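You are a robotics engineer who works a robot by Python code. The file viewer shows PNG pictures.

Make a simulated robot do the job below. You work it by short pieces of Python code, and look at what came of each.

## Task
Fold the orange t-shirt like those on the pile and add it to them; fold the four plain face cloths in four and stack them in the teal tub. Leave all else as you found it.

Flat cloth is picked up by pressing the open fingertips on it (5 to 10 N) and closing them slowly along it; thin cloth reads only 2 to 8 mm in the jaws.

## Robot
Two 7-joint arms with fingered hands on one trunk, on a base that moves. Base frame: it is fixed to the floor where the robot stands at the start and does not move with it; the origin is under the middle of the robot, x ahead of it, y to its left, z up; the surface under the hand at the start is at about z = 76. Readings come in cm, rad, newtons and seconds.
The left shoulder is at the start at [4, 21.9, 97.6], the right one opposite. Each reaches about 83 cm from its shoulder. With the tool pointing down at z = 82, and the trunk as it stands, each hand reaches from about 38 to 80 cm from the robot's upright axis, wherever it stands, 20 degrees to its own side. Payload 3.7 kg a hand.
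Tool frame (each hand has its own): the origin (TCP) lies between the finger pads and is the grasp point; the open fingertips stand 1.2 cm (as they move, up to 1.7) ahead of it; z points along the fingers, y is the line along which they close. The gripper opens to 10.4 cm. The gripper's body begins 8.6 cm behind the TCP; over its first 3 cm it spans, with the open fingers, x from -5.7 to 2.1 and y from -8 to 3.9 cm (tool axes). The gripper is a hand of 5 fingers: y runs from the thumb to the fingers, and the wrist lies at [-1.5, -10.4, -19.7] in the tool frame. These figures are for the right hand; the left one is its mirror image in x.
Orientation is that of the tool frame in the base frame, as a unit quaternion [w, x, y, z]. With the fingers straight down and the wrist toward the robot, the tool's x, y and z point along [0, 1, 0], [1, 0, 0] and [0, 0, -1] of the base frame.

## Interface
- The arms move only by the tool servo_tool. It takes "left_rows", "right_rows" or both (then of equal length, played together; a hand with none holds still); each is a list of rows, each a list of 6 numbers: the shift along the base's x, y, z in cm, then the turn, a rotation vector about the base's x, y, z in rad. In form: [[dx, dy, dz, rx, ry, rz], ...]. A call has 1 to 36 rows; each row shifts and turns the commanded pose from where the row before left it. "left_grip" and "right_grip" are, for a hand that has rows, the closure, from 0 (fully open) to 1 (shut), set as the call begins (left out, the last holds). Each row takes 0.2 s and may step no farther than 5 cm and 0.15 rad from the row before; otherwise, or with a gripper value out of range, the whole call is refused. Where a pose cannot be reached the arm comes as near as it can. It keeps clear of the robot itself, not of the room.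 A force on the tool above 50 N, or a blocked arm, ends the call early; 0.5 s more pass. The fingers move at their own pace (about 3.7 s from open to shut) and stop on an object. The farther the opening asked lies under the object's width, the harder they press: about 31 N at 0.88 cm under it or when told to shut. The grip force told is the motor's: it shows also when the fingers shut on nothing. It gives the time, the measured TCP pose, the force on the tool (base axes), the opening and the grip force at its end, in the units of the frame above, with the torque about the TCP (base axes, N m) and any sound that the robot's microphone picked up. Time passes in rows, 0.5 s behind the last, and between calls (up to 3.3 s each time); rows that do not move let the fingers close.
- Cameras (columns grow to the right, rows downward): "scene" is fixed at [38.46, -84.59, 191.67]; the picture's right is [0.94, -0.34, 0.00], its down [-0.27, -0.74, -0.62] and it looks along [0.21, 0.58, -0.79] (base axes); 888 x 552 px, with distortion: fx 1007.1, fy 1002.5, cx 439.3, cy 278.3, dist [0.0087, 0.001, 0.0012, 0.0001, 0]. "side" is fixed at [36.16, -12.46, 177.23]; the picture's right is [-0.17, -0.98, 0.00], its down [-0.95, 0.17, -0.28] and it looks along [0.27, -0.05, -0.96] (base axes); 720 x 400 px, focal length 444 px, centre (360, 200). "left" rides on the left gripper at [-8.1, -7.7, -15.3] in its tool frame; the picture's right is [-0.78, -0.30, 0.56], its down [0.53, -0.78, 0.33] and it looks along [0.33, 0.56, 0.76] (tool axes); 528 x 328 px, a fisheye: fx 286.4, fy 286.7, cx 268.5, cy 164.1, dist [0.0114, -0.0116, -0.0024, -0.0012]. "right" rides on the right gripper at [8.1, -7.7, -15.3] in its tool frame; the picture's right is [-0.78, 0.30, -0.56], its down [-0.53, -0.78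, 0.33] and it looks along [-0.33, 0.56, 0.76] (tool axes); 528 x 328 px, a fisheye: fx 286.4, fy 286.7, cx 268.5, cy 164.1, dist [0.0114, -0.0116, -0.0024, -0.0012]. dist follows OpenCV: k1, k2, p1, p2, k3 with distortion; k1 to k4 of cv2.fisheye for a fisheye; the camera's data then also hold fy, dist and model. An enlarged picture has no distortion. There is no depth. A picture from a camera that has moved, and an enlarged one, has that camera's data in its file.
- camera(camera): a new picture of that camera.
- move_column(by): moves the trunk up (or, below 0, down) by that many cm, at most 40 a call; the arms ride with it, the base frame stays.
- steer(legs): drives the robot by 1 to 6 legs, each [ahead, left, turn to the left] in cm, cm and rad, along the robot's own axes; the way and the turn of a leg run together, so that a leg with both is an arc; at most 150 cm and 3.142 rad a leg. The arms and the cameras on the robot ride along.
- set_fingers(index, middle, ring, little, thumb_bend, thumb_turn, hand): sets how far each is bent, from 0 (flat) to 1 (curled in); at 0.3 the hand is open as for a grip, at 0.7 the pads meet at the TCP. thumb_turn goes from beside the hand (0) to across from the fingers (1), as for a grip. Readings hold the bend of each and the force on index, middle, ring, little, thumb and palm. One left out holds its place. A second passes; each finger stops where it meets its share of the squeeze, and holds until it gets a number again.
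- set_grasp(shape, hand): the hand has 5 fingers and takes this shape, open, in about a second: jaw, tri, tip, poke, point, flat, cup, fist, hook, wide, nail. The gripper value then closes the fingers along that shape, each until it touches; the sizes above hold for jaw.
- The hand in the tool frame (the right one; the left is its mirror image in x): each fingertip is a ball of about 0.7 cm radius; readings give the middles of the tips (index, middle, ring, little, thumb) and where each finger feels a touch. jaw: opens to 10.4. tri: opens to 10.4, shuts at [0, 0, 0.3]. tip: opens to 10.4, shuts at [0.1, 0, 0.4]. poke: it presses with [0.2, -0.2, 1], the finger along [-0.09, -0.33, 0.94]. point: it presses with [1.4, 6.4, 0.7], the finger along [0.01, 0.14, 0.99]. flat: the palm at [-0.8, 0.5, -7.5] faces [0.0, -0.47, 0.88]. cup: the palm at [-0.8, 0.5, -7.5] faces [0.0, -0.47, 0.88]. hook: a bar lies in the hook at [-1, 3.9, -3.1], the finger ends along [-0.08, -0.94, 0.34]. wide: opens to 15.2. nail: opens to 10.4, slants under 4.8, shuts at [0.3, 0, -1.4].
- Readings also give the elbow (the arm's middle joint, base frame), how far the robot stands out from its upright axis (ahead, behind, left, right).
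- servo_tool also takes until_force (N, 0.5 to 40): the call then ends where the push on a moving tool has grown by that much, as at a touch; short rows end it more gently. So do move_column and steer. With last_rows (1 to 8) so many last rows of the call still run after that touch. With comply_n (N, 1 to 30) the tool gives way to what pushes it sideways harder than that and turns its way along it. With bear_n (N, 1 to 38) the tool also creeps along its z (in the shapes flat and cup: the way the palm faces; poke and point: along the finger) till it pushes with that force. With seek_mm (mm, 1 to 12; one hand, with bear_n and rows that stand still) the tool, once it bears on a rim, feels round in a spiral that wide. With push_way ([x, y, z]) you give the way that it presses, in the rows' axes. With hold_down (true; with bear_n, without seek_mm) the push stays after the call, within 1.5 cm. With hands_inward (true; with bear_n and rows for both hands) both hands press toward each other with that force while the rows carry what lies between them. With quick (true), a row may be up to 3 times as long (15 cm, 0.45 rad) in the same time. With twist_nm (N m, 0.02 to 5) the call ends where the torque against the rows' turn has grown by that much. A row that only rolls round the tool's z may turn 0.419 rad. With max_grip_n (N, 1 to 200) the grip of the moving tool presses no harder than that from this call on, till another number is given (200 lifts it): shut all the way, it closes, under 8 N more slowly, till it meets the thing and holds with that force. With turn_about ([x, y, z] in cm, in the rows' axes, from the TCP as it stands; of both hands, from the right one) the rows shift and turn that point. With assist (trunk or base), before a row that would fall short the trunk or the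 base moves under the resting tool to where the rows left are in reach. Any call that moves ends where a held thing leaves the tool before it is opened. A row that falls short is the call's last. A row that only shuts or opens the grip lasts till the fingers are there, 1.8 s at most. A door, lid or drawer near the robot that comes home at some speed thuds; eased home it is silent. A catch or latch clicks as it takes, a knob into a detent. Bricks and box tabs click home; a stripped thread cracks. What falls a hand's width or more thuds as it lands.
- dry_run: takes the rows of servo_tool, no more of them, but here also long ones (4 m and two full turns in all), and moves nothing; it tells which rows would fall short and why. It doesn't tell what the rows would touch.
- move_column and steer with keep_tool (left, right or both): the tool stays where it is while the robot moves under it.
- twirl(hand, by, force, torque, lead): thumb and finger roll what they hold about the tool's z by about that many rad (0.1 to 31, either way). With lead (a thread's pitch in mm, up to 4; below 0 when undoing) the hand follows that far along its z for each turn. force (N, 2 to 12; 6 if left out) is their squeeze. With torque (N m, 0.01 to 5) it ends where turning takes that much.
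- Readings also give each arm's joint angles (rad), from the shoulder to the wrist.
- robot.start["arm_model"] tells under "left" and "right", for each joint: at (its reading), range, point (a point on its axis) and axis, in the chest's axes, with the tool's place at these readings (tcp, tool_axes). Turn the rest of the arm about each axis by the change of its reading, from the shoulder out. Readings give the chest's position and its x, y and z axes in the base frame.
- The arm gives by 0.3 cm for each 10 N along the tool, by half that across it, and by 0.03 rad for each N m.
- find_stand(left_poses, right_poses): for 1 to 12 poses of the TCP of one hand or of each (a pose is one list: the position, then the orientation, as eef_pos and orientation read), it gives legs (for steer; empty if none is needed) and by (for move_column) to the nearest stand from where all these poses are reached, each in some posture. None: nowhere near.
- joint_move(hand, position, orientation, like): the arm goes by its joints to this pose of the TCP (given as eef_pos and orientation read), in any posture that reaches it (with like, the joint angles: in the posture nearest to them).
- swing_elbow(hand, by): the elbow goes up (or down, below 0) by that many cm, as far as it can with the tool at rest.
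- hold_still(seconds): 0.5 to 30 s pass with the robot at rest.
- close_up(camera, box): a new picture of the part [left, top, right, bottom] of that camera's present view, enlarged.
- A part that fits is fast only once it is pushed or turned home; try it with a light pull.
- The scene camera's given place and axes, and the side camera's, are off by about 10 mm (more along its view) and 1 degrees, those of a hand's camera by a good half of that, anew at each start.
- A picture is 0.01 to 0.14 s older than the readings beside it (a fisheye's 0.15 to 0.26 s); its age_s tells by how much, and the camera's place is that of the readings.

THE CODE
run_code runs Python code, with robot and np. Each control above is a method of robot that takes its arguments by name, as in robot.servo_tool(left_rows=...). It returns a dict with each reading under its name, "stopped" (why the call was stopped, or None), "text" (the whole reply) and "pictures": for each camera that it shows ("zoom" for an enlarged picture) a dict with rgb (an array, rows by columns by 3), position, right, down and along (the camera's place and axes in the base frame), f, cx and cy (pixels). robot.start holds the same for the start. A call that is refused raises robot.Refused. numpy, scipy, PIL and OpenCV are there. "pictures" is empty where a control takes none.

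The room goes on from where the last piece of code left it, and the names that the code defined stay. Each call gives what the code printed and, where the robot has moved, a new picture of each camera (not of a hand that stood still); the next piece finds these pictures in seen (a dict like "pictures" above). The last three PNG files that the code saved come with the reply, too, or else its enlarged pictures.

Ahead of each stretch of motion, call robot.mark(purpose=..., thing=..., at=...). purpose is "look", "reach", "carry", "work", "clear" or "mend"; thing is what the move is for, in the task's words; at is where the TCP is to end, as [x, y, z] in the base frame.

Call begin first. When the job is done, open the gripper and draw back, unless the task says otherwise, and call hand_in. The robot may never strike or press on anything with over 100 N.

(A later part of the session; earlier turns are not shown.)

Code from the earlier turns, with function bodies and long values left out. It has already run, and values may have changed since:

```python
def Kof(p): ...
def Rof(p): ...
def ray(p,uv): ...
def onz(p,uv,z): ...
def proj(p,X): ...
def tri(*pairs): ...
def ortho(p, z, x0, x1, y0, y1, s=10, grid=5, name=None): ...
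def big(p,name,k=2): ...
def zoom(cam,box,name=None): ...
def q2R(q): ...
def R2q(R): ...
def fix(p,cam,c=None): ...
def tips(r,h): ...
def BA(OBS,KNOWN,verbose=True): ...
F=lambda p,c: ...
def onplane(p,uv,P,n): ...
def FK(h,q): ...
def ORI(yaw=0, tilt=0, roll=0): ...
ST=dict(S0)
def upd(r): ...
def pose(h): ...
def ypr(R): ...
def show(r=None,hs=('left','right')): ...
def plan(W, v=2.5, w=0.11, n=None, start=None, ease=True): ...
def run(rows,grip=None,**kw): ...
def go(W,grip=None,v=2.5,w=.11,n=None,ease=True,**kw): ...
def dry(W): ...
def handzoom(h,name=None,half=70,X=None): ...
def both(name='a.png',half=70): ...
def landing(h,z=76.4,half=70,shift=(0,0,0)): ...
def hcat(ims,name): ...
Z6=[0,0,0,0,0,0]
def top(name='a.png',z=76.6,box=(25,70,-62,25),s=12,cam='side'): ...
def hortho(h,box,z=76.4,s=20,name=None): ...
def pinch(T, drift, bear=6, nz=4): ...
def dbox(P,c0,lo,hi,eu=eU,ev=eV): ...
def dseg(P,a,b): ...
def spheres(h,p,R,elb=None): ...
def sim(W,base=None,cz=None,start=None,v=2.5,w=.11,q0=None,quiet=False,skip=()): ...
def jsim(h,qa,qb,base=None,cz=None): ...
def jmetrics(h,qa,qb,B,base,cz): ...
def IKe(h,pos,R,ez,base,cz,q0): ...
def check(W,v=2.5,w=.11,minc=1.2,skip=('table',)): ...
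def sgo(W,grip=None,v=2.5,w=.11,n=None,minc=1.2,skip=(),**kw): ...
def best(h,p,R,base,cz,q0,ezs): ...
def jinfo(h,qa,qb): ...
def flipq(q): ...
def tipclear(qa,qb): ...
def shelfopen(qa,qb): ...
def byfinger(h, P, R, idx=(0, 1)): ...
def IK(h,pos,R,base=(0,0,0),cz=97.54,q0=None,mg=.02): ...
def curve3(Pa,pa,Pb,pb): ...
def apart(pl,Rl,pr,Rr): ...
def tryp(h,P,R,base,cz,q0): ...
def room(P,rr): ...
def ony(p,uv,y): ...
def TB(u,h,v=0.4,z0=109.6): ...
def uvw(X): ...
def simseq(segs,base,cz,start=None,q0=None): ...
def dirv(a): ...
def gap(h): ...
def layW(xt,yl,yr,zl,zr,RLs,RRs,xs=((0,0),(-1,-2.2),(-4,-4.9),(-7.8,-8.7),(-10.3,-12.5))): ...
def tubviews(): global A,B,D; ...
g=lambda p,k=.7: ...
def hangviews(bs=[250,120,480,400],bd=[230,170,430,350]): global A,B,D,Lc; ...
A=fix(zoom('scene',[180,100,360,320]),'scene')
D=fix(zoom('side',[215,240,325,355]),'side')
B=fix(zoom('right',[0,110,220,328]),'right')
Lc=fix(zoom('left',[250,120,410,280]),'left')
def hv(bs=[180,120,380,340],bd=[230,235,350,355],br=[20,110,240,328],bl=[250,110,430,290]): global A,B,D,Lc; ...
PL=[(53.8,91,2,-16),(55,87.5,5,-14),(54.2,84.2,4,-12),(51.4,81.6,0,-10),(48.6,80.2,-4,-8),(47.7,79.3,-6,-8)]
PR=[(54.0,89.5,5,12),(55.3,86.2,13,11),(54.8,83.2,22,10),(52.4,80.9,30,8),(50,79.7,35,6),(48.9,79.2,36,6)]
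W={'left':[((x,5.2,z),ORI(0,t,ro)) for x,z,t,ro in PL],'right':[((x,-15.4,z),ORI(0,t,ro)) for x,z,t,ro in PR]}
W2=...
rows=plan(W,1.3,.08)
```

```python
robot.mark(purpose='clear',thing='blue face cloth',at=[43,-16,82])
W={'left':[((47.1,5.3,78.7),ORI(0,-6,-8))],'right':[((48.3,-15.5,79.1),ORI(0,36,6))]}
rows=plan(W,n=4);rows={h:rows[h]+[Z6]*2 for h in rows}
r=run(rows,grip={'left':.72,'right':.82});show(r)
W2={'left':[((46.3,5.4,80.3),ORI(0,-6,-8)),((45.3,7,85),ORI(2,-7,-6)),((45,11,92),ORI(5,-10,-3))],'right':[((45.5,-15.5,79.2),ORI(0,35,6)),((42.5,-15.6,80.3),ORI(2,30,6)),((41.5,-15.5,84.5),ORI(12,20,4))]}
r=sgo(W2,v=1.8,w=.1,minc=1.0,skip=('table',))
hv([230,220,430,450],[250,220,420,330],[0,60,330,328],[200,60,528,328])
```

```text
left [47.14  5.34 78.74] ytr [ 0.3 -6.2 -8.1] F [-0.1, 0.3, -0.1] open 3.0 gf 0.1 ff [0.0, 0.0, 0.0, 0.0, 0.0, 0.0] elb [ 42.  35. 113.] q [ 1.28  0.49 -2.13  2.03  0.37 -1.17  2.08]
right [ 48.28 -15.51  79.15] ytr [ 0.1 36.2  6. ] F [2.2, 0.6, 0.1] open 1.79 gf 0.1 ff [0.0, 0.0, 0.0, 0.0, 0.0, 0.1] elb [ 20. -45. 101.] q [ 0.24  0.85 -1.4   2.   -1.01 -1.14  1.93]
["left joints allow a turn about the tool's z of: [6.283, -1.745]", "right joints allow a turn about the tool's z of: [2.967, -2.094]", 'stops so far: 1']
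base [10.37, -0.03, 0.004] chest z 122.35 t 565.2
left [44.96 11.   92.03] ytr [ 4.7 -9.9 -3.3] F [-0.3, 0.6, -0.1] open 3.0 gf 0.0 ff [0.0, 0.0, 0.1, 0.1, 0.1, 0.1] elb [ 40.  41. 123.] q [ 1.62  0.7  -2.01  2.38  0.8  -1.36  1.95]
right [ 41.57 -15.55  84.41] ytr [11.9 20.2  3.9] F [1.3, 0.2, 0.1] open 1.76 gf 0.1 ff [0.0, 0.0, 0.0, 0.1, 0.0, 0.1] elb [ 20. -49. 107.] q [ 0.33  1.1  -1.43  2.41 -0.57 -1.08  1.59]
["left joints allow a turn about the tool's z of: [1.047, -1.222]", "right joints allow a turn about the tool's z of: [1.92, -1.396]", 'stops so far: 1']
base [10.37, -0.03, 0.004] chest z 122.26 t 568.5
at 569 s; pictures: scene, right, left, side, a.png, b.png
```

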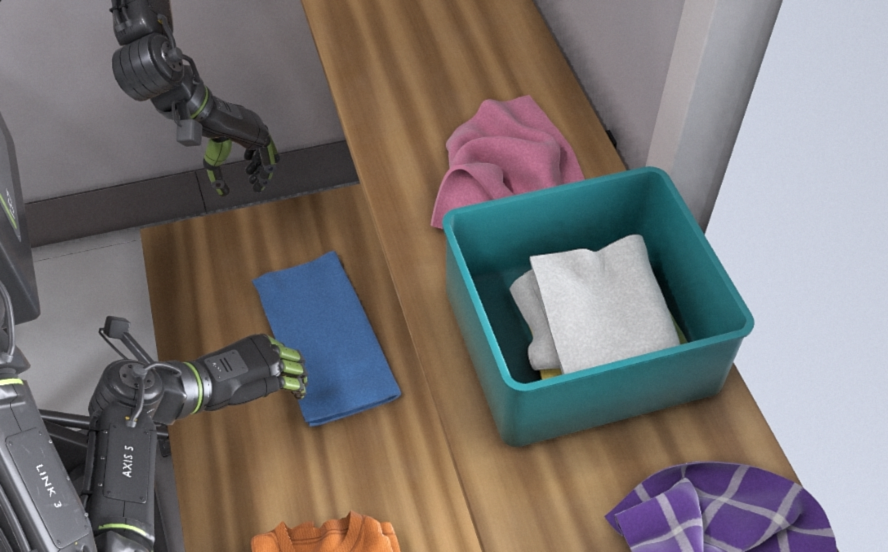

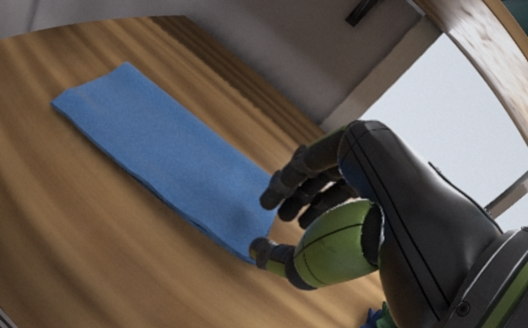

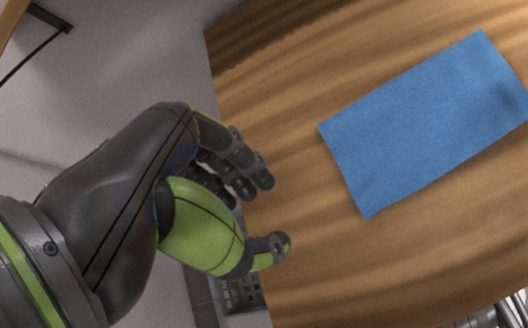

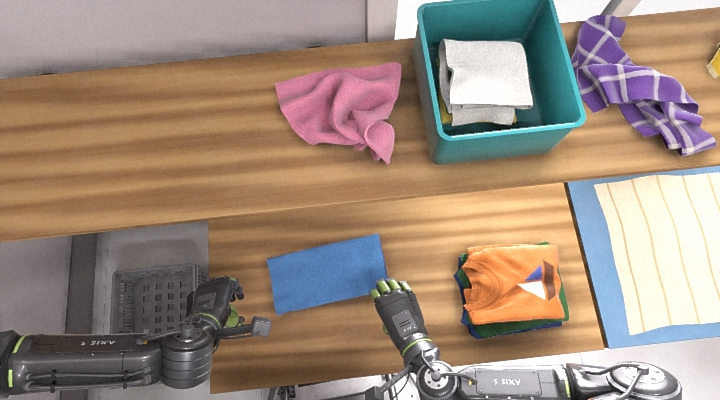

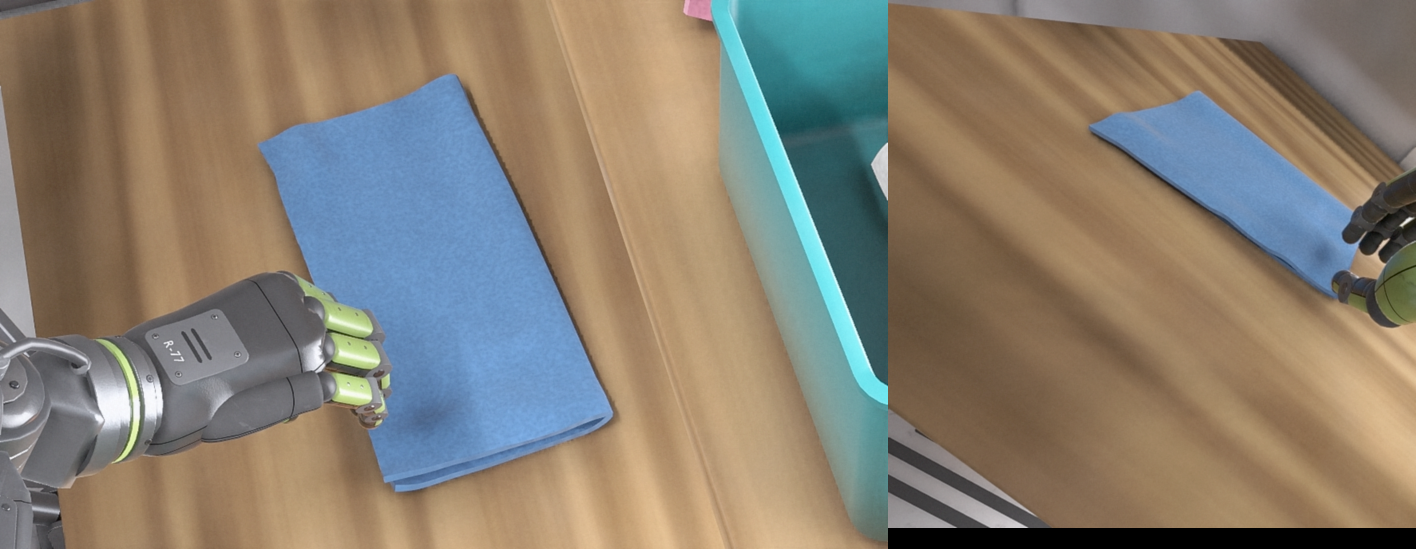

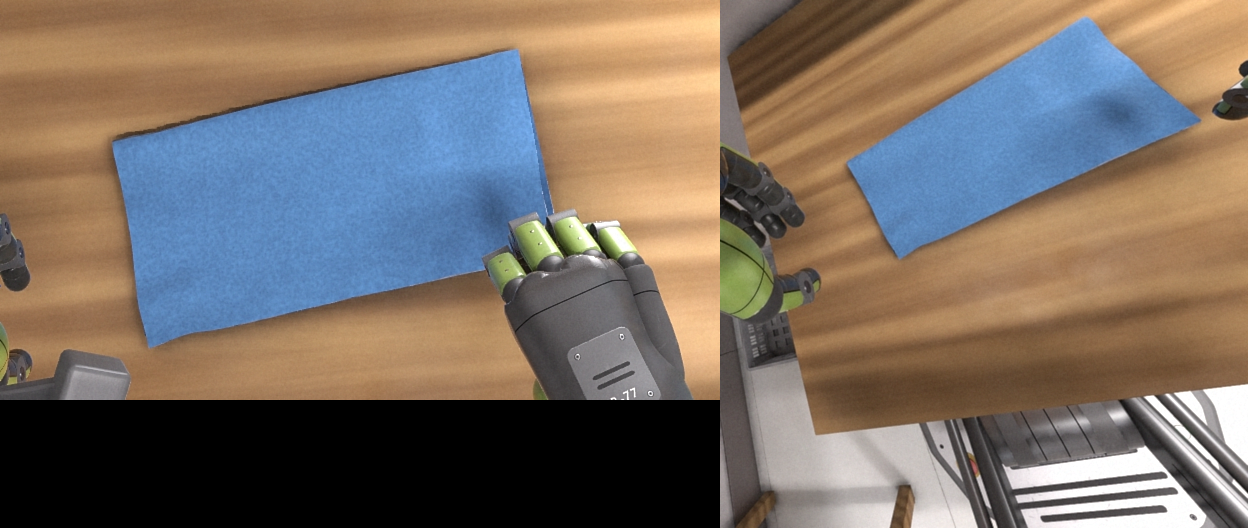

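```python
Cn=np.r_[onz(D,[(113,142),(517,49),(148,347)],77.0),onz(Lc,[(480,121)],76.8),onz(A,[(390,483)],76.8)];print(Cn.round(2))
c=(Cn[0]+Cn[1]+Cn[2]+(Cn[3]+Cn[4])/2)/4;print(c)
ax=(Cn[0]+Cn[2]-Cn[1]-(Cn[3]+Cn[4])/2)/2;print(np.degrees(np.arctan2(ax[1],ax[0])),np.linalg.norm(ax))
Rc=ORI(92,2)
WR=[((44.5,-13.5,86.5),ORI(40,12,2)),((48.5,-9,85),ORI(75,5,0)),((50.5,-5.8,81),Rc),((50.5,-5.8,78.6),Rc)]
WL=[((45,13,96),ORI(4,-12,-2)),((46,15,102),ORI(3,-14,0)),((47,16,108),ORI(3,-15,0)),((48,16,112),ORI(3,-15,0))]
W={'left':WL,'right':WR}
simseq([('reach',W)],ST['robot x, y, heading'],ST['chest position'][2]);print(check(W,2,.1,1.0,('table',)))
rows=plan(W,2,.1);print(robot.dry_run(left_rows=rows['left'],right_rows=rows['right'])['text'])
```

```text
[[ 56.01   7.31  77.  ]
 [ 57.36 -18.46  77.  ]
 [ 43.39   6.69  77.  ]
 [ 44.53 -18.69  76.8 ]
 [ 44.62 -18.43  76.8 ]]
[50.33195831 -5.75268721 76.95      ]
92.8492208944853 25.543166661392554
reach: l e0.0 j2 0.70 j4 2.20..2.40 j6 -1.49..-1.34 {} | r e0.0 j2 0.63 j4 1.60..2.41 j6 -1.01..-0.34 {'shelf': 2.9} |  apart 18.8
[]
every row is in reach
left fingertips at the last pose, as now bent (base frame): [[50.0, 15.4, 111.1], [50.0, 17.2, 111.0], [50.0, 18.9, 111.3], [50.4, 20.4, 112.5], [45.7, 15.8, 112.3]]
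right fingertips at the last pose, as now bent (base frame): [[49.8, -4.1, 78.3], [51.5, -4.1, 78.3], [53.2, -4.0, 78.6], [54.7, -3.8, 79.9], [50.5, -7.5, 78.3]]
at 569 s; pictures: scene, side
```

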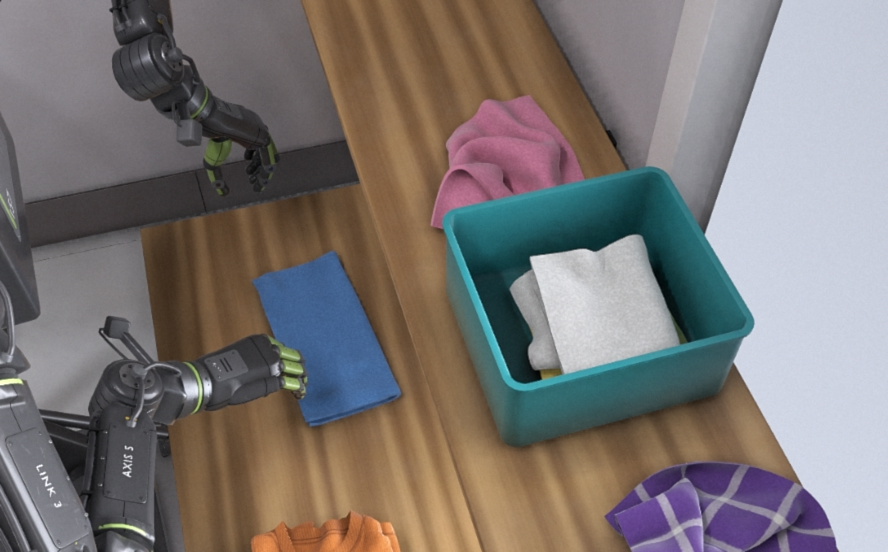

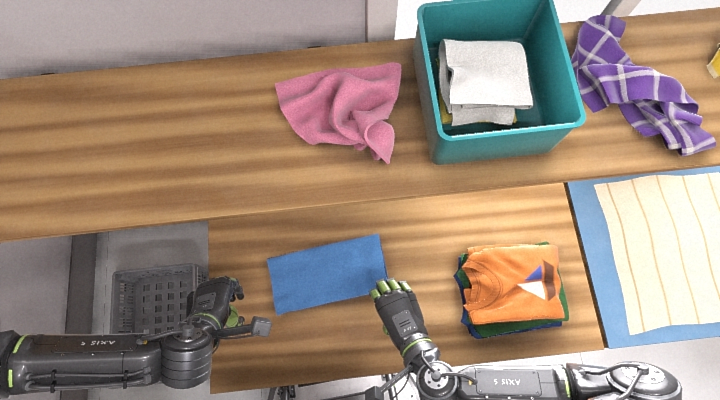

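```python
Rc=ORI(92.5,2)
WR=[((44.5,-13.5,86.5),ORI(40,12,2)),((48.3,-9,85),ORI(75,5,0)),((50.2,-5.7,81),Rc),((50.2,-5.7,78.6),Rc)]
W={'left':WL,'right':WR}
robot.mark(purpose='reach',thing='blue face cloth: middle, for the second fold',at=[50.2,-5.7,78.1])
r=sgo(W,grip={'right':.47,'left':.67},v=1.8,w=.085,minc=1.0,skip=('table',))
r=run({'right':[Z6]*4},bear_n=6);show(r,['right'])
print(tips(ST,'right').round(1))
hv([230,220,430,450],[250,220,420,330],[150,90,400,328],[200,60,528,328])
```

```text
left [ 48.04  15.92 112.01] ytr [  2.9 -14.6   0.1] F [-0.5, 0.7, -0.3] open 3.4 gf 0.0 ff [0.1, 0.1, 0.0, 0.1, 0.1, 0.0] elb [ 33.  45. 133.] q [ 2.12  0.88 -1.75  2.22  1.61 -1.48  1.38]
right [50.15 -5.59 78.63] ytr [92.4  1.7 -0.2] F [0.2, -0.1, 0.2] open 5.61 gf 0.0 ff [0.1, 0.0, 0.0, 0.0, 0.0, 0.1] elb [ 40. -39. 114.] q [ 1.26  0.61 -1.95  1.63  1.84 -0.5  -0.91]
["left joints allow a turn about the tool's z of: [3.84, -2.269]", "right joints allow a turn about the tool's z of: [0.175, -2.618]", 'stops so far: 1']
base [10.37, -0.03, 0.004] chest z 122.35 t 574.3
right [50.18 -5.62 77.72] ytr [92.3  1.6 -0.1] F [0.1, -0.3, 2.1] open 5.61 gf 0.0 ff [0.0, 0.0, 0.1, 0.1, 0.0, 0.0] elb [ 40. -38. 113.] q [ 1.24  0.6  -1.95  1.6   1.85 -0.49 -0.93]
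["right joints allow a turn about the tool's z of: [0.175, -2.618]", 'stops so far: 1']
base [10.37, -0.03, 0.003] chest z 122.36 t 575.4
[[49.4 -2.1 77.5]
 [51.1 -2.  77.5]
 [52.8 -2.  77.8]
 [54.2 -1.8 79. ]
 [50.3 -9.2 77.3]]
at 575 s; pictures: scene, right, left, side, a.png, b.png
```

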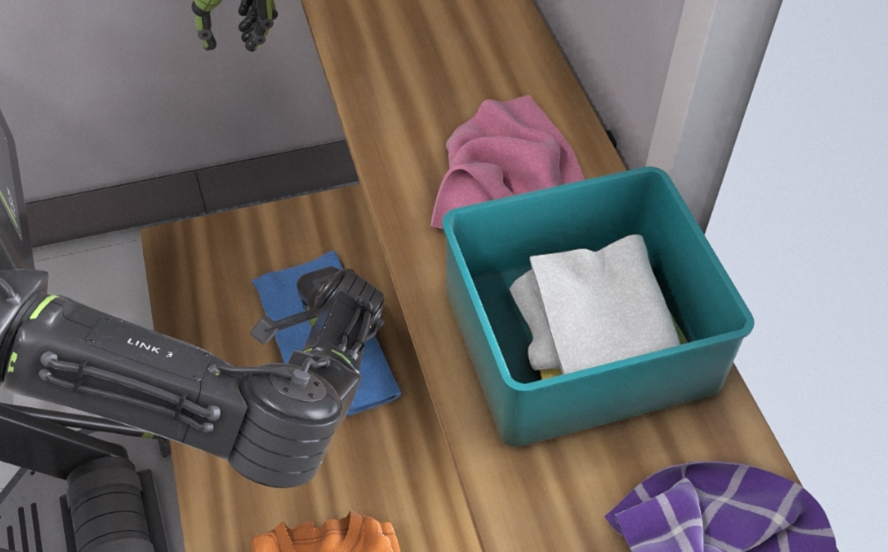

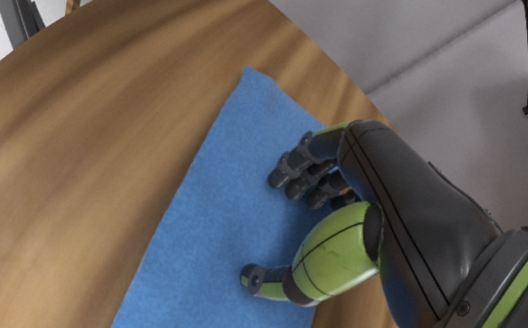

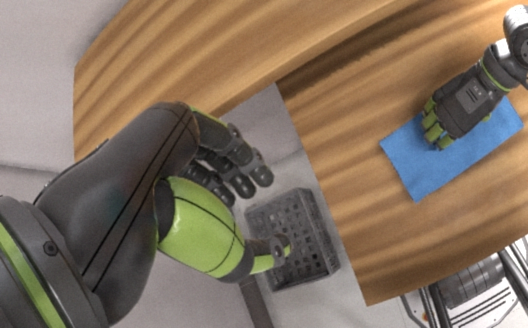

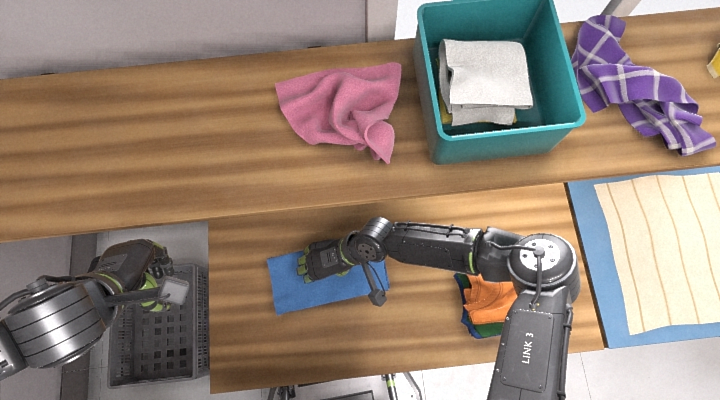

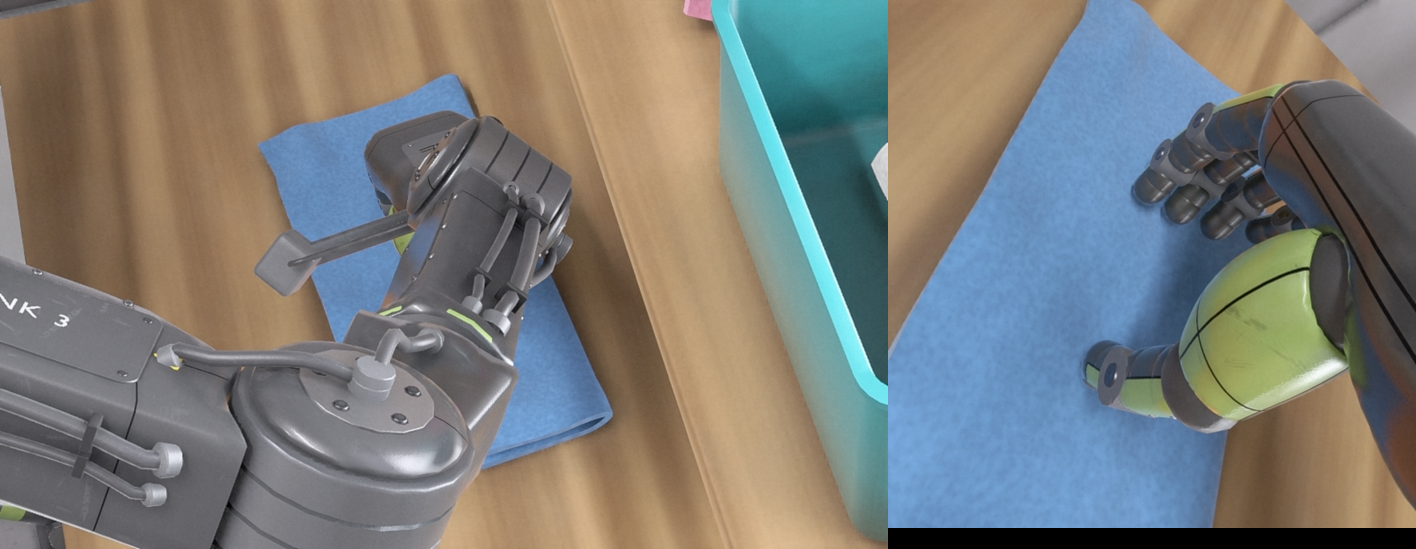

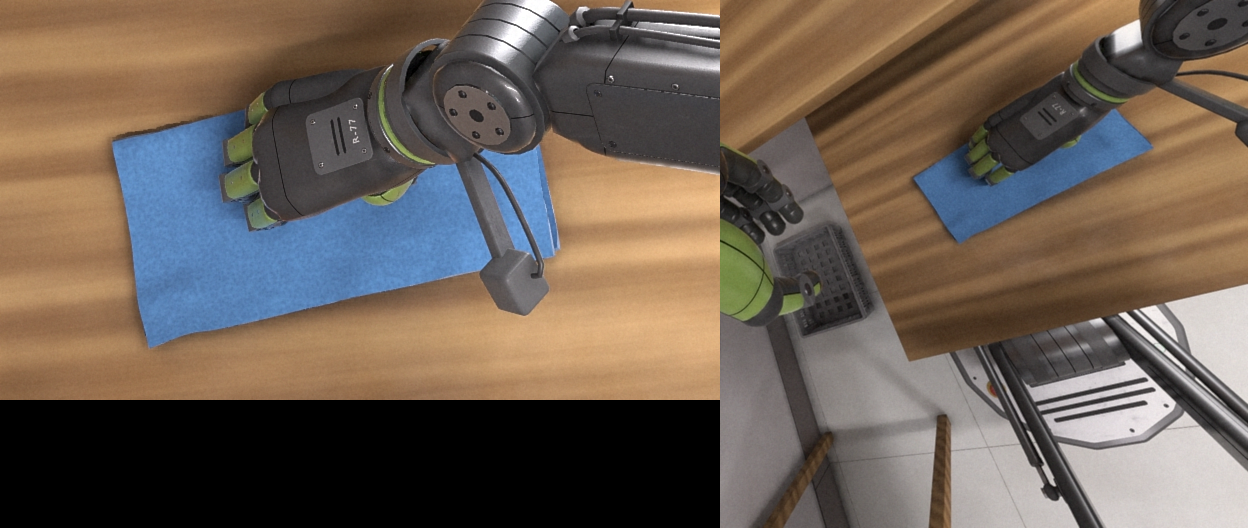

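```python
r=run({'right':[Z6]*3},bear_n=6.5);show(r,['right'])
r=run({'right':[Z6]*11},grip=1.0,bear_n=6.5);show(r,['right']);print(gap('right'))
hv([230,220,430,450],[250,220,420,330],[130,60,400,328],[360,60,528,228])
```

```text
right [50.2  -5.57 77.55] ytr [92.3  1.6 -0.1] F [0.0, -0.7, 5.8] open 5.56 gf 0.1 ff [0.0, 0.1, 0.0, 0.1, 0.1, 0.1] elb [ 40. -38. 113.] q [ 1.23  0.6  -1.94  1.6   1.84 -0.49 -0.93]
["right joints allow a turn about the tool's z of: [0.175, -2.618]", 'stops so far: 1']
base [10.37, -0.03, 0.003] chest z 122.38 t 576.5
right [50.29 -5.46 77.54] ytr [92.3  1.8 -0.4] F [1.6, -0.2, 6.7] open 0.0 gf 31.1 ff [0.1, 0.1, 0.0, 0.0, 0.0, 0.0] elb [ 40. -38. 113.] q [ 1.23  0.6  -1.94  1.6   1.85 -0.49 -0.94]
["right joints allow a turn about the tool's z of: [0.175, -2.618]", 'stops so far: 1']
base [10.37, -0.03, 0.004] chest z 122.38 t 581.2
1.7
at 581 s; pictures: scene, right, side, a.png, b.png
```

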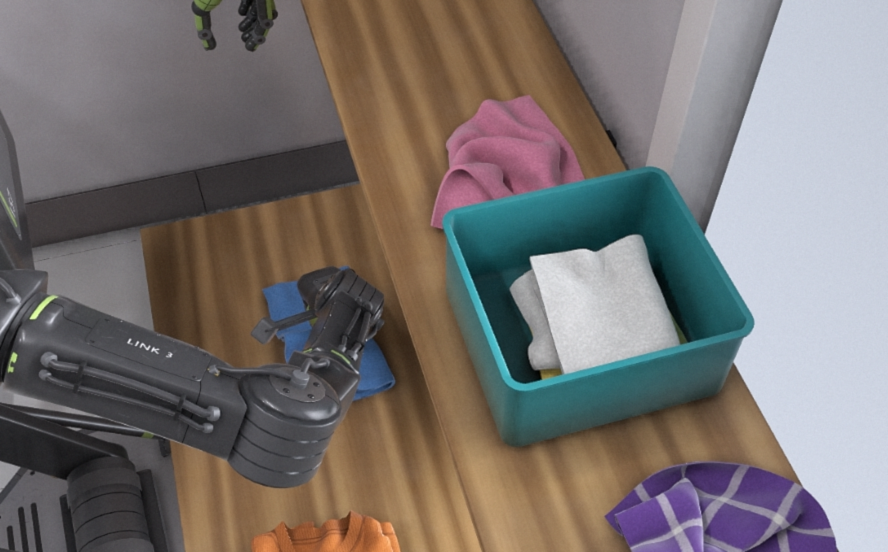

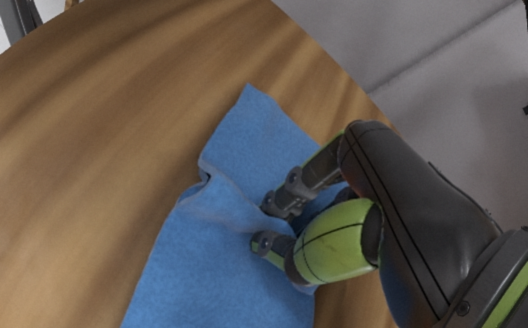

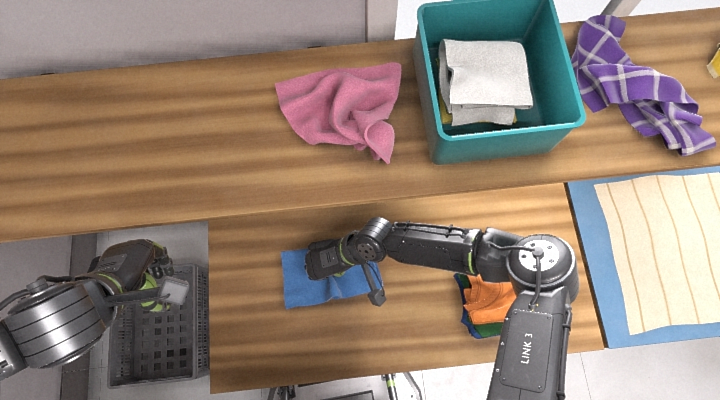

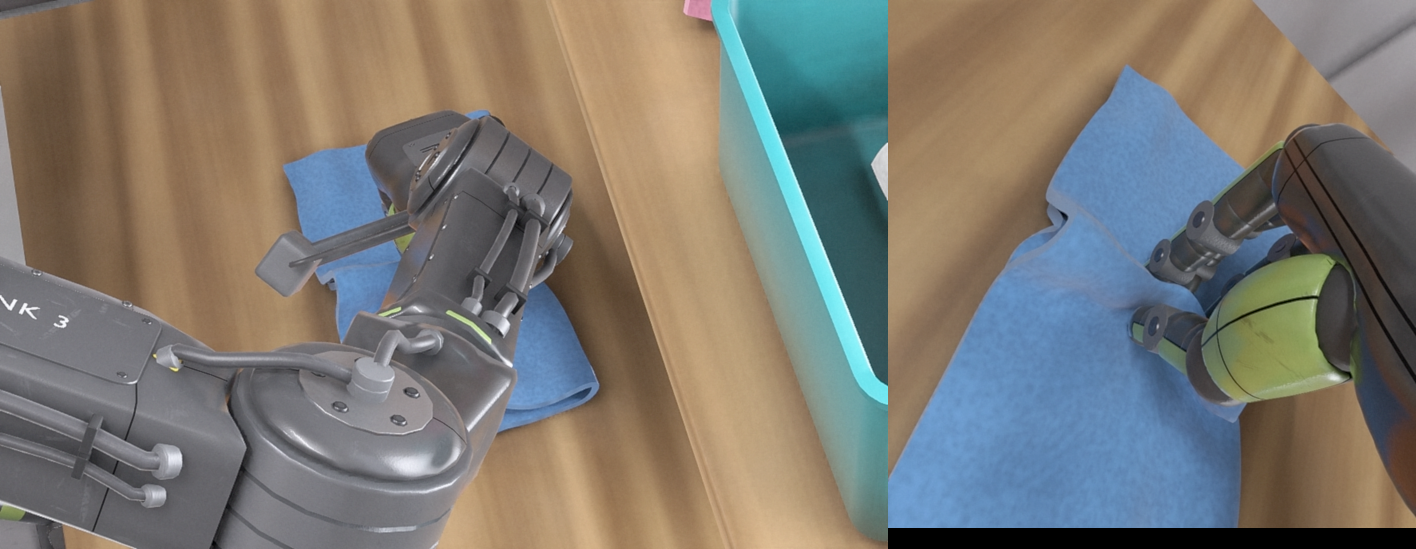

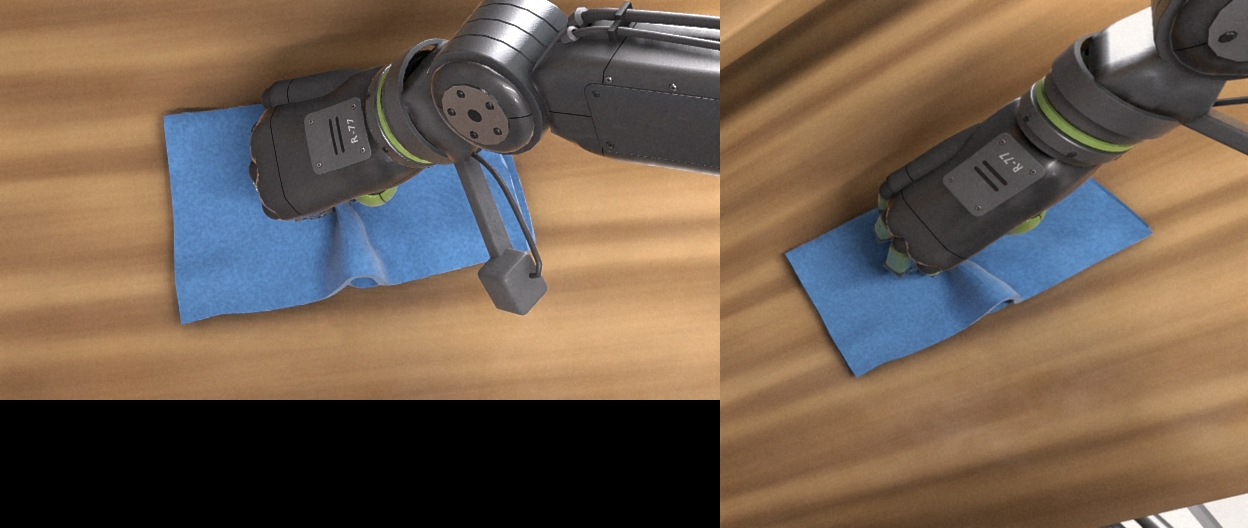

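```python
WR=[((49.9,-5.5,80.5),ORI(91,1)),((47.8,-5.7,85),ORI(84,-1)),((44,-6,89.5),ORI(55,-8)),((40.5,-7,91.3),ORI(20,-17)),((38.8,-8,91),ORI(-4,-22))]
W={'right':WR}
simseq([('lift',W)],ST['robot x, y, heading'],ST['chest position'][2]);print(check(W,1.6,.085,1.0,('table',)))
robot.mark(purpose='work',thing='blue face cloth: second fold',at=[51,-9,79.8])
r=sgo(W,v=1.6,w=.085,minc=1.0,skip=('table',));print(gap('right'))
robot.hold_still(seconds=0.5)
hv([150,220,380,430],[270,260,420,370],[130,60,400,328],[360,90,528,288])
```

```text
lift: r e0.0 j2 0.61 j4 1.62..2.36 j6 -1.60..-0.47 {} |  apart 15.2
[]
right [38.69 -8.16 90.77] ytr [ -3.8 -21.9   0.1] F [-0.8, 0.0, -0.4] open 0.0 gf 30.9 ff [0.0, 0.0, 0.0, 0.0, 0.0, 0.0] elb [ 41. -38. 116.] q [ 1.35  0.6  -1.76  2.38  0.96 -1.57  1.89]
["right joints allow a turn about the tool's z of: [1.222, -4.538]", 'stops so far: 1']
base [10.37, -0.03, 0.004] chest z 122.43 t 587.4
1.5
at 588 s; pictures: scene, right, side, a.png, b.png
```

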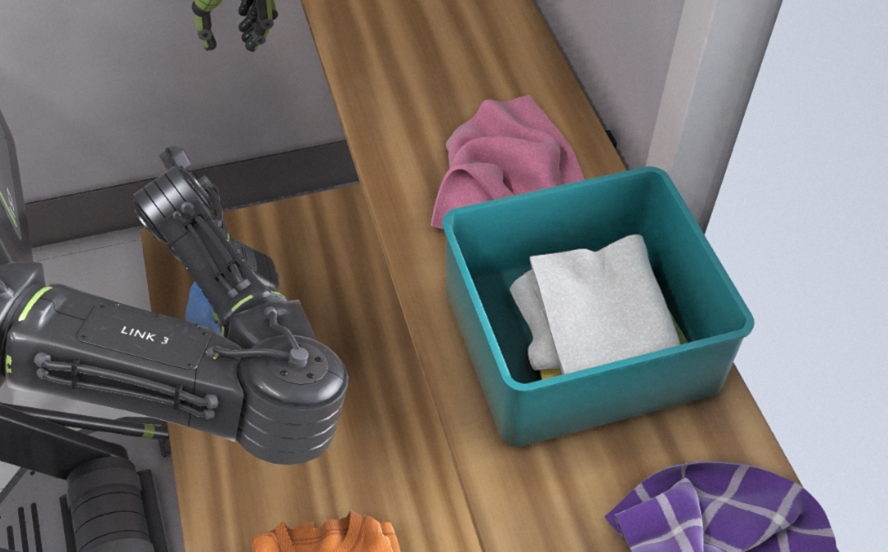

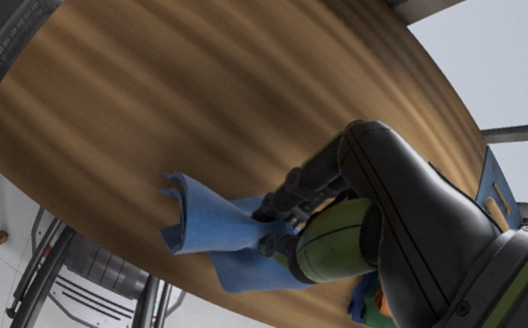

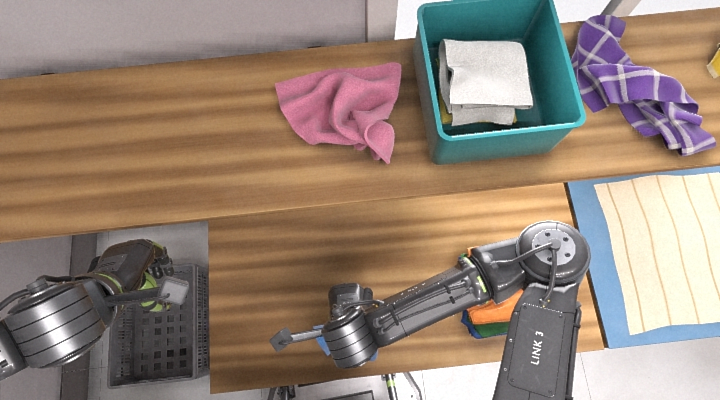

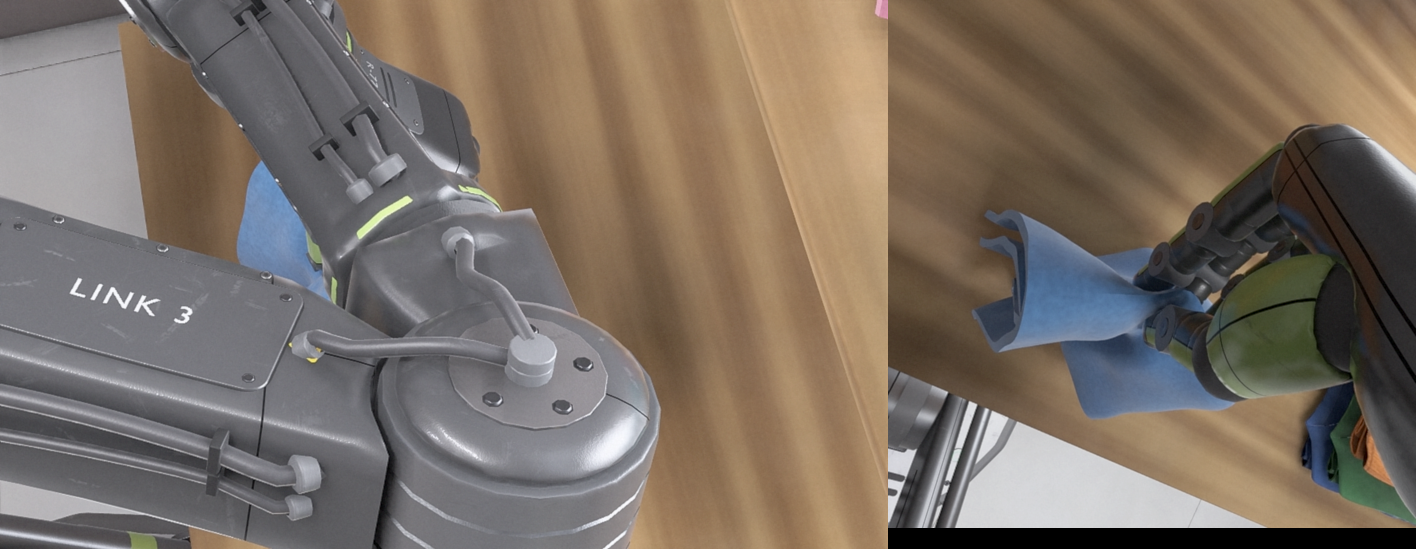

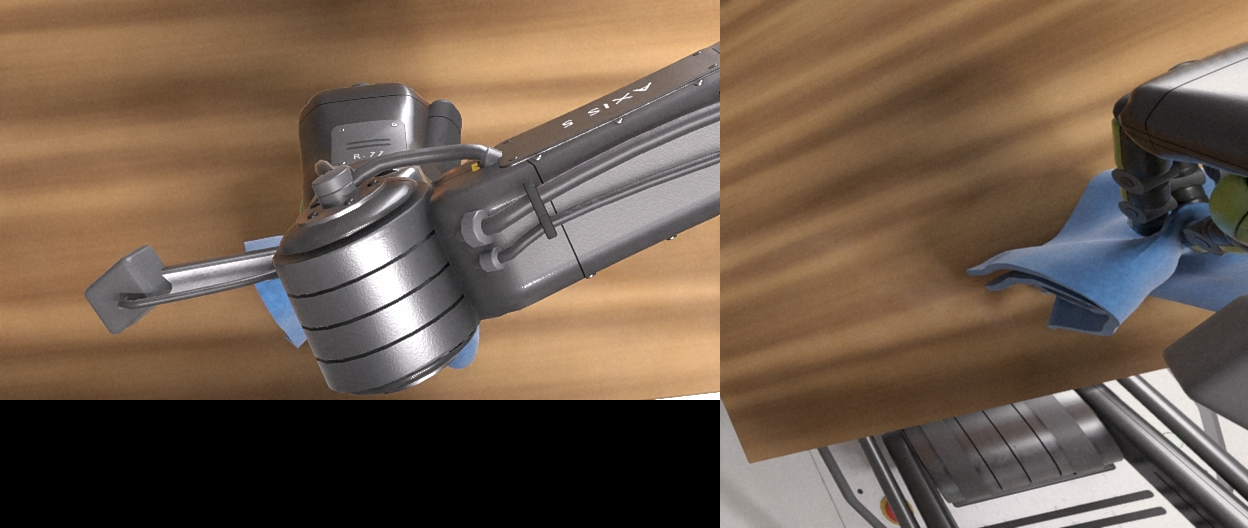

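```python
print('finger side outer',tri((B,(97,213)),(Lc,(248,272))),'inner',tri((B,(91,241)),(Lc,(266,286))),'thumb side',tri((B,(86,312)),(Lc,(330,325))),'apex',tri((B,(112,349)),(Lc,(393,333))))
```

```text
finger side outer (array([38.88, -1.04, 81.72]), [0.26, 0.26]) inner (array([37.46, -1.51, 81.4 ]), [0.3, 0.3]) thumb side (array([34.58, -2.53, 85.22]), [0.18, 0.18]) apex (array([35.11, -2.81, 92.87]), [0.13, 0.13])
at 588 s; pictures: none, as the robot has not moved
```

```python
P=[(38.6,88.3,-22),(41.3,86.3,-21),(44.5,84.8,-19),(48.3,82.3,-15),(51,79.8,-12)]
W={'right':[((x,-8.3-(x-38.6)*.07,z),ORI(-4,t)) for x,z,t in P]}
r=sgo(W,v=1.3,w=.085,minc=1.0,skip=('table',));print(gap('right'))
hv([200,220,430,430],[290,240,420,340],[100,90,400,328],[360,60,528,258])
```

```text
right [50.93 -9.14 79.81] ytr [ -3.9 -12.    0.5] F [-0.3, -0.3, 0.5] open 0.0 gf 30.8 ff [0.0, 0.0, 0.0, 0.0, 0.1, 0.0] elb [ 40. -37. 112.] q [ 1.22  0.56 -1.88  1.92  0.63 -1.25  1.72]
["right joints allow a turn about the tool's z of: [1.92, -0.873]", 'stops so far: 1']
base [10.37, -0.03, 0.004] chest z 122.28 t 592.5
1.36
at 593 s; pictures: scene, right, side, a.png, b.png
```

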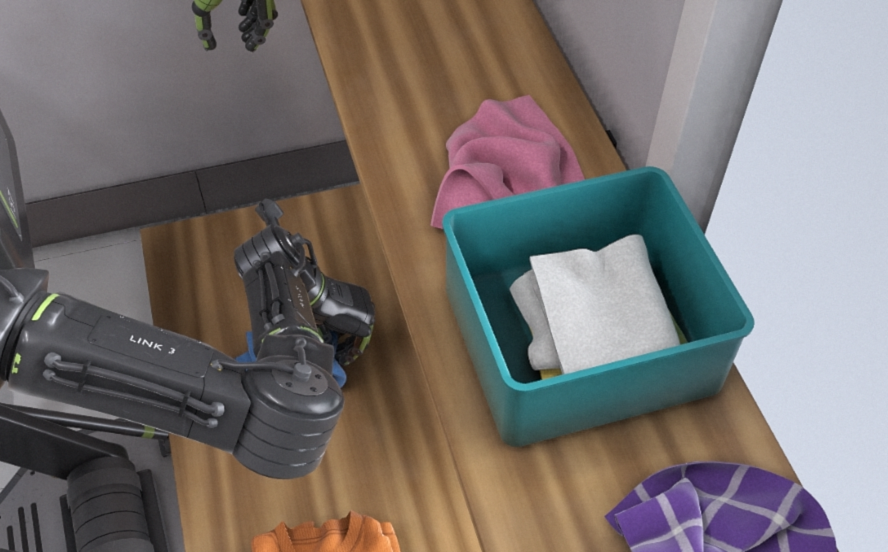

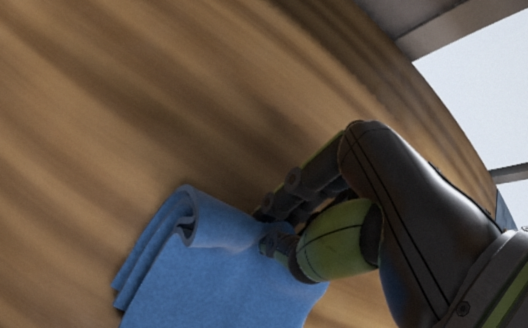

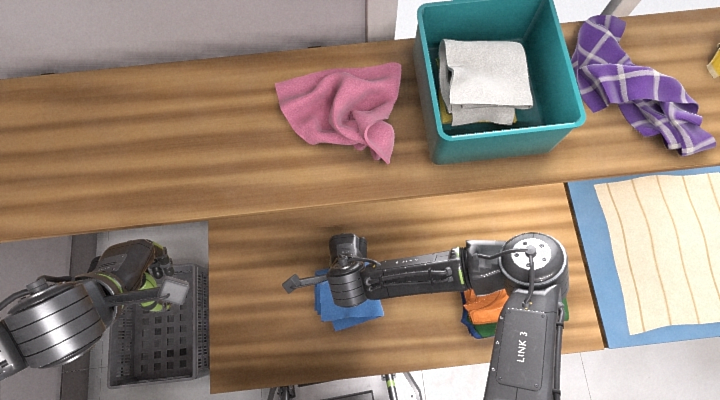

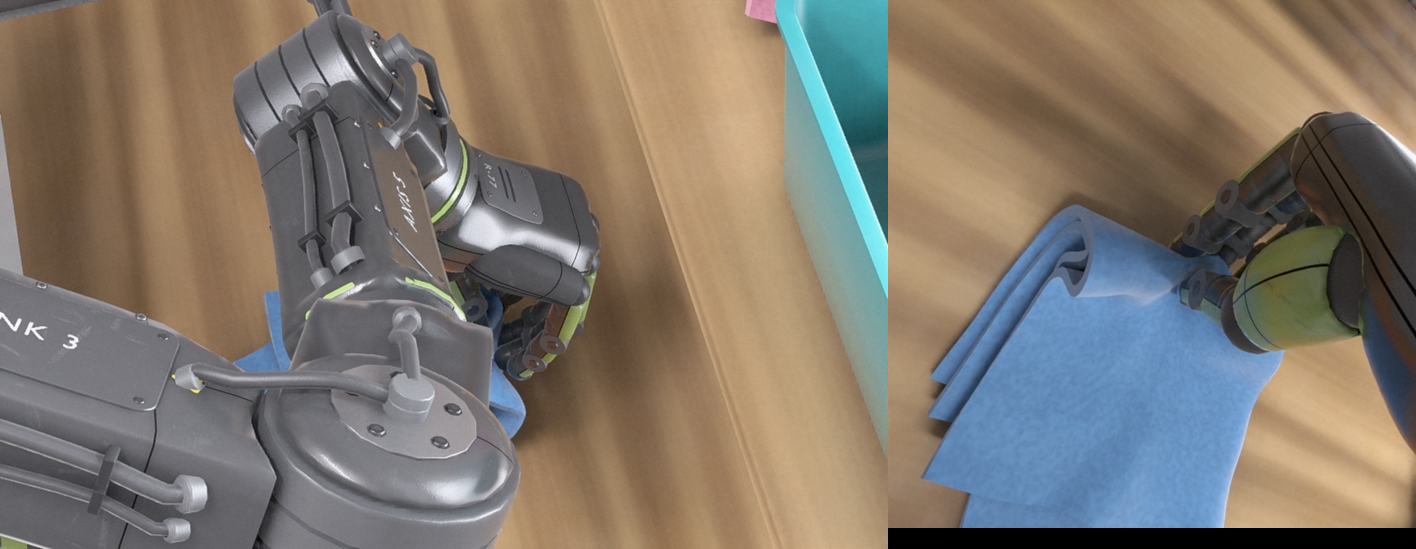

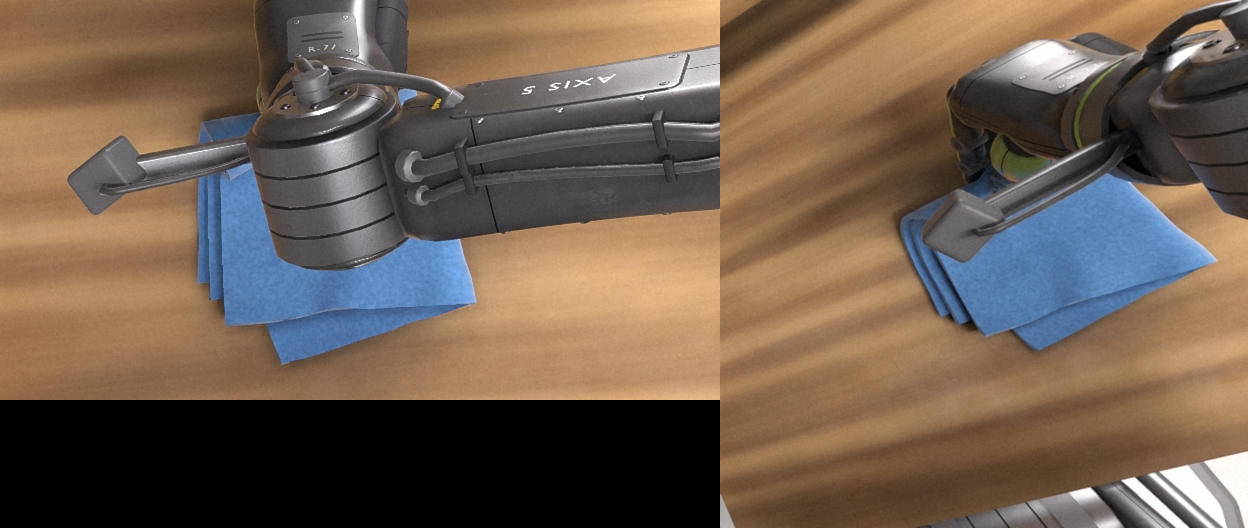

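```python
robot.mark(purpose='work',thing='blue face cloth: let the second fold settle',at=[53,-9.3,81.5])
d=dirv(-4)*0.2
r=run({'right':[[d[0],d[1],0,0,0,0]]*9+[[d[0],d[1],.55,0,0,0]]*3},grip=.42);show(r,['right'])
hv([200,220,430,430],[290,240,420,340],[100,90,400,328],[360,60,528,258])
```

```text
right [53.35 -9.26 81.45] ytr [ -3.9 -12.    0.5] F [-0.1, -0.3, 0.2] open 5.98 gf 0.0 ff [0.0, 0.1, 0.0, 0.1, 0.0, 0.1] elb [ 41. -37. 114.] q [ 1.27  0.56 -1.87  1.87  0.7  -1.22  1.66]
["right joints allow a turn about the tool's z of: [1.92, -0.873]", 'stops so far: 1']
base [10.37, -0.03, 0.004] chest z 122.39 t 595.5
at 595 s; pictures: scene, right, side, a.png, b.png
```

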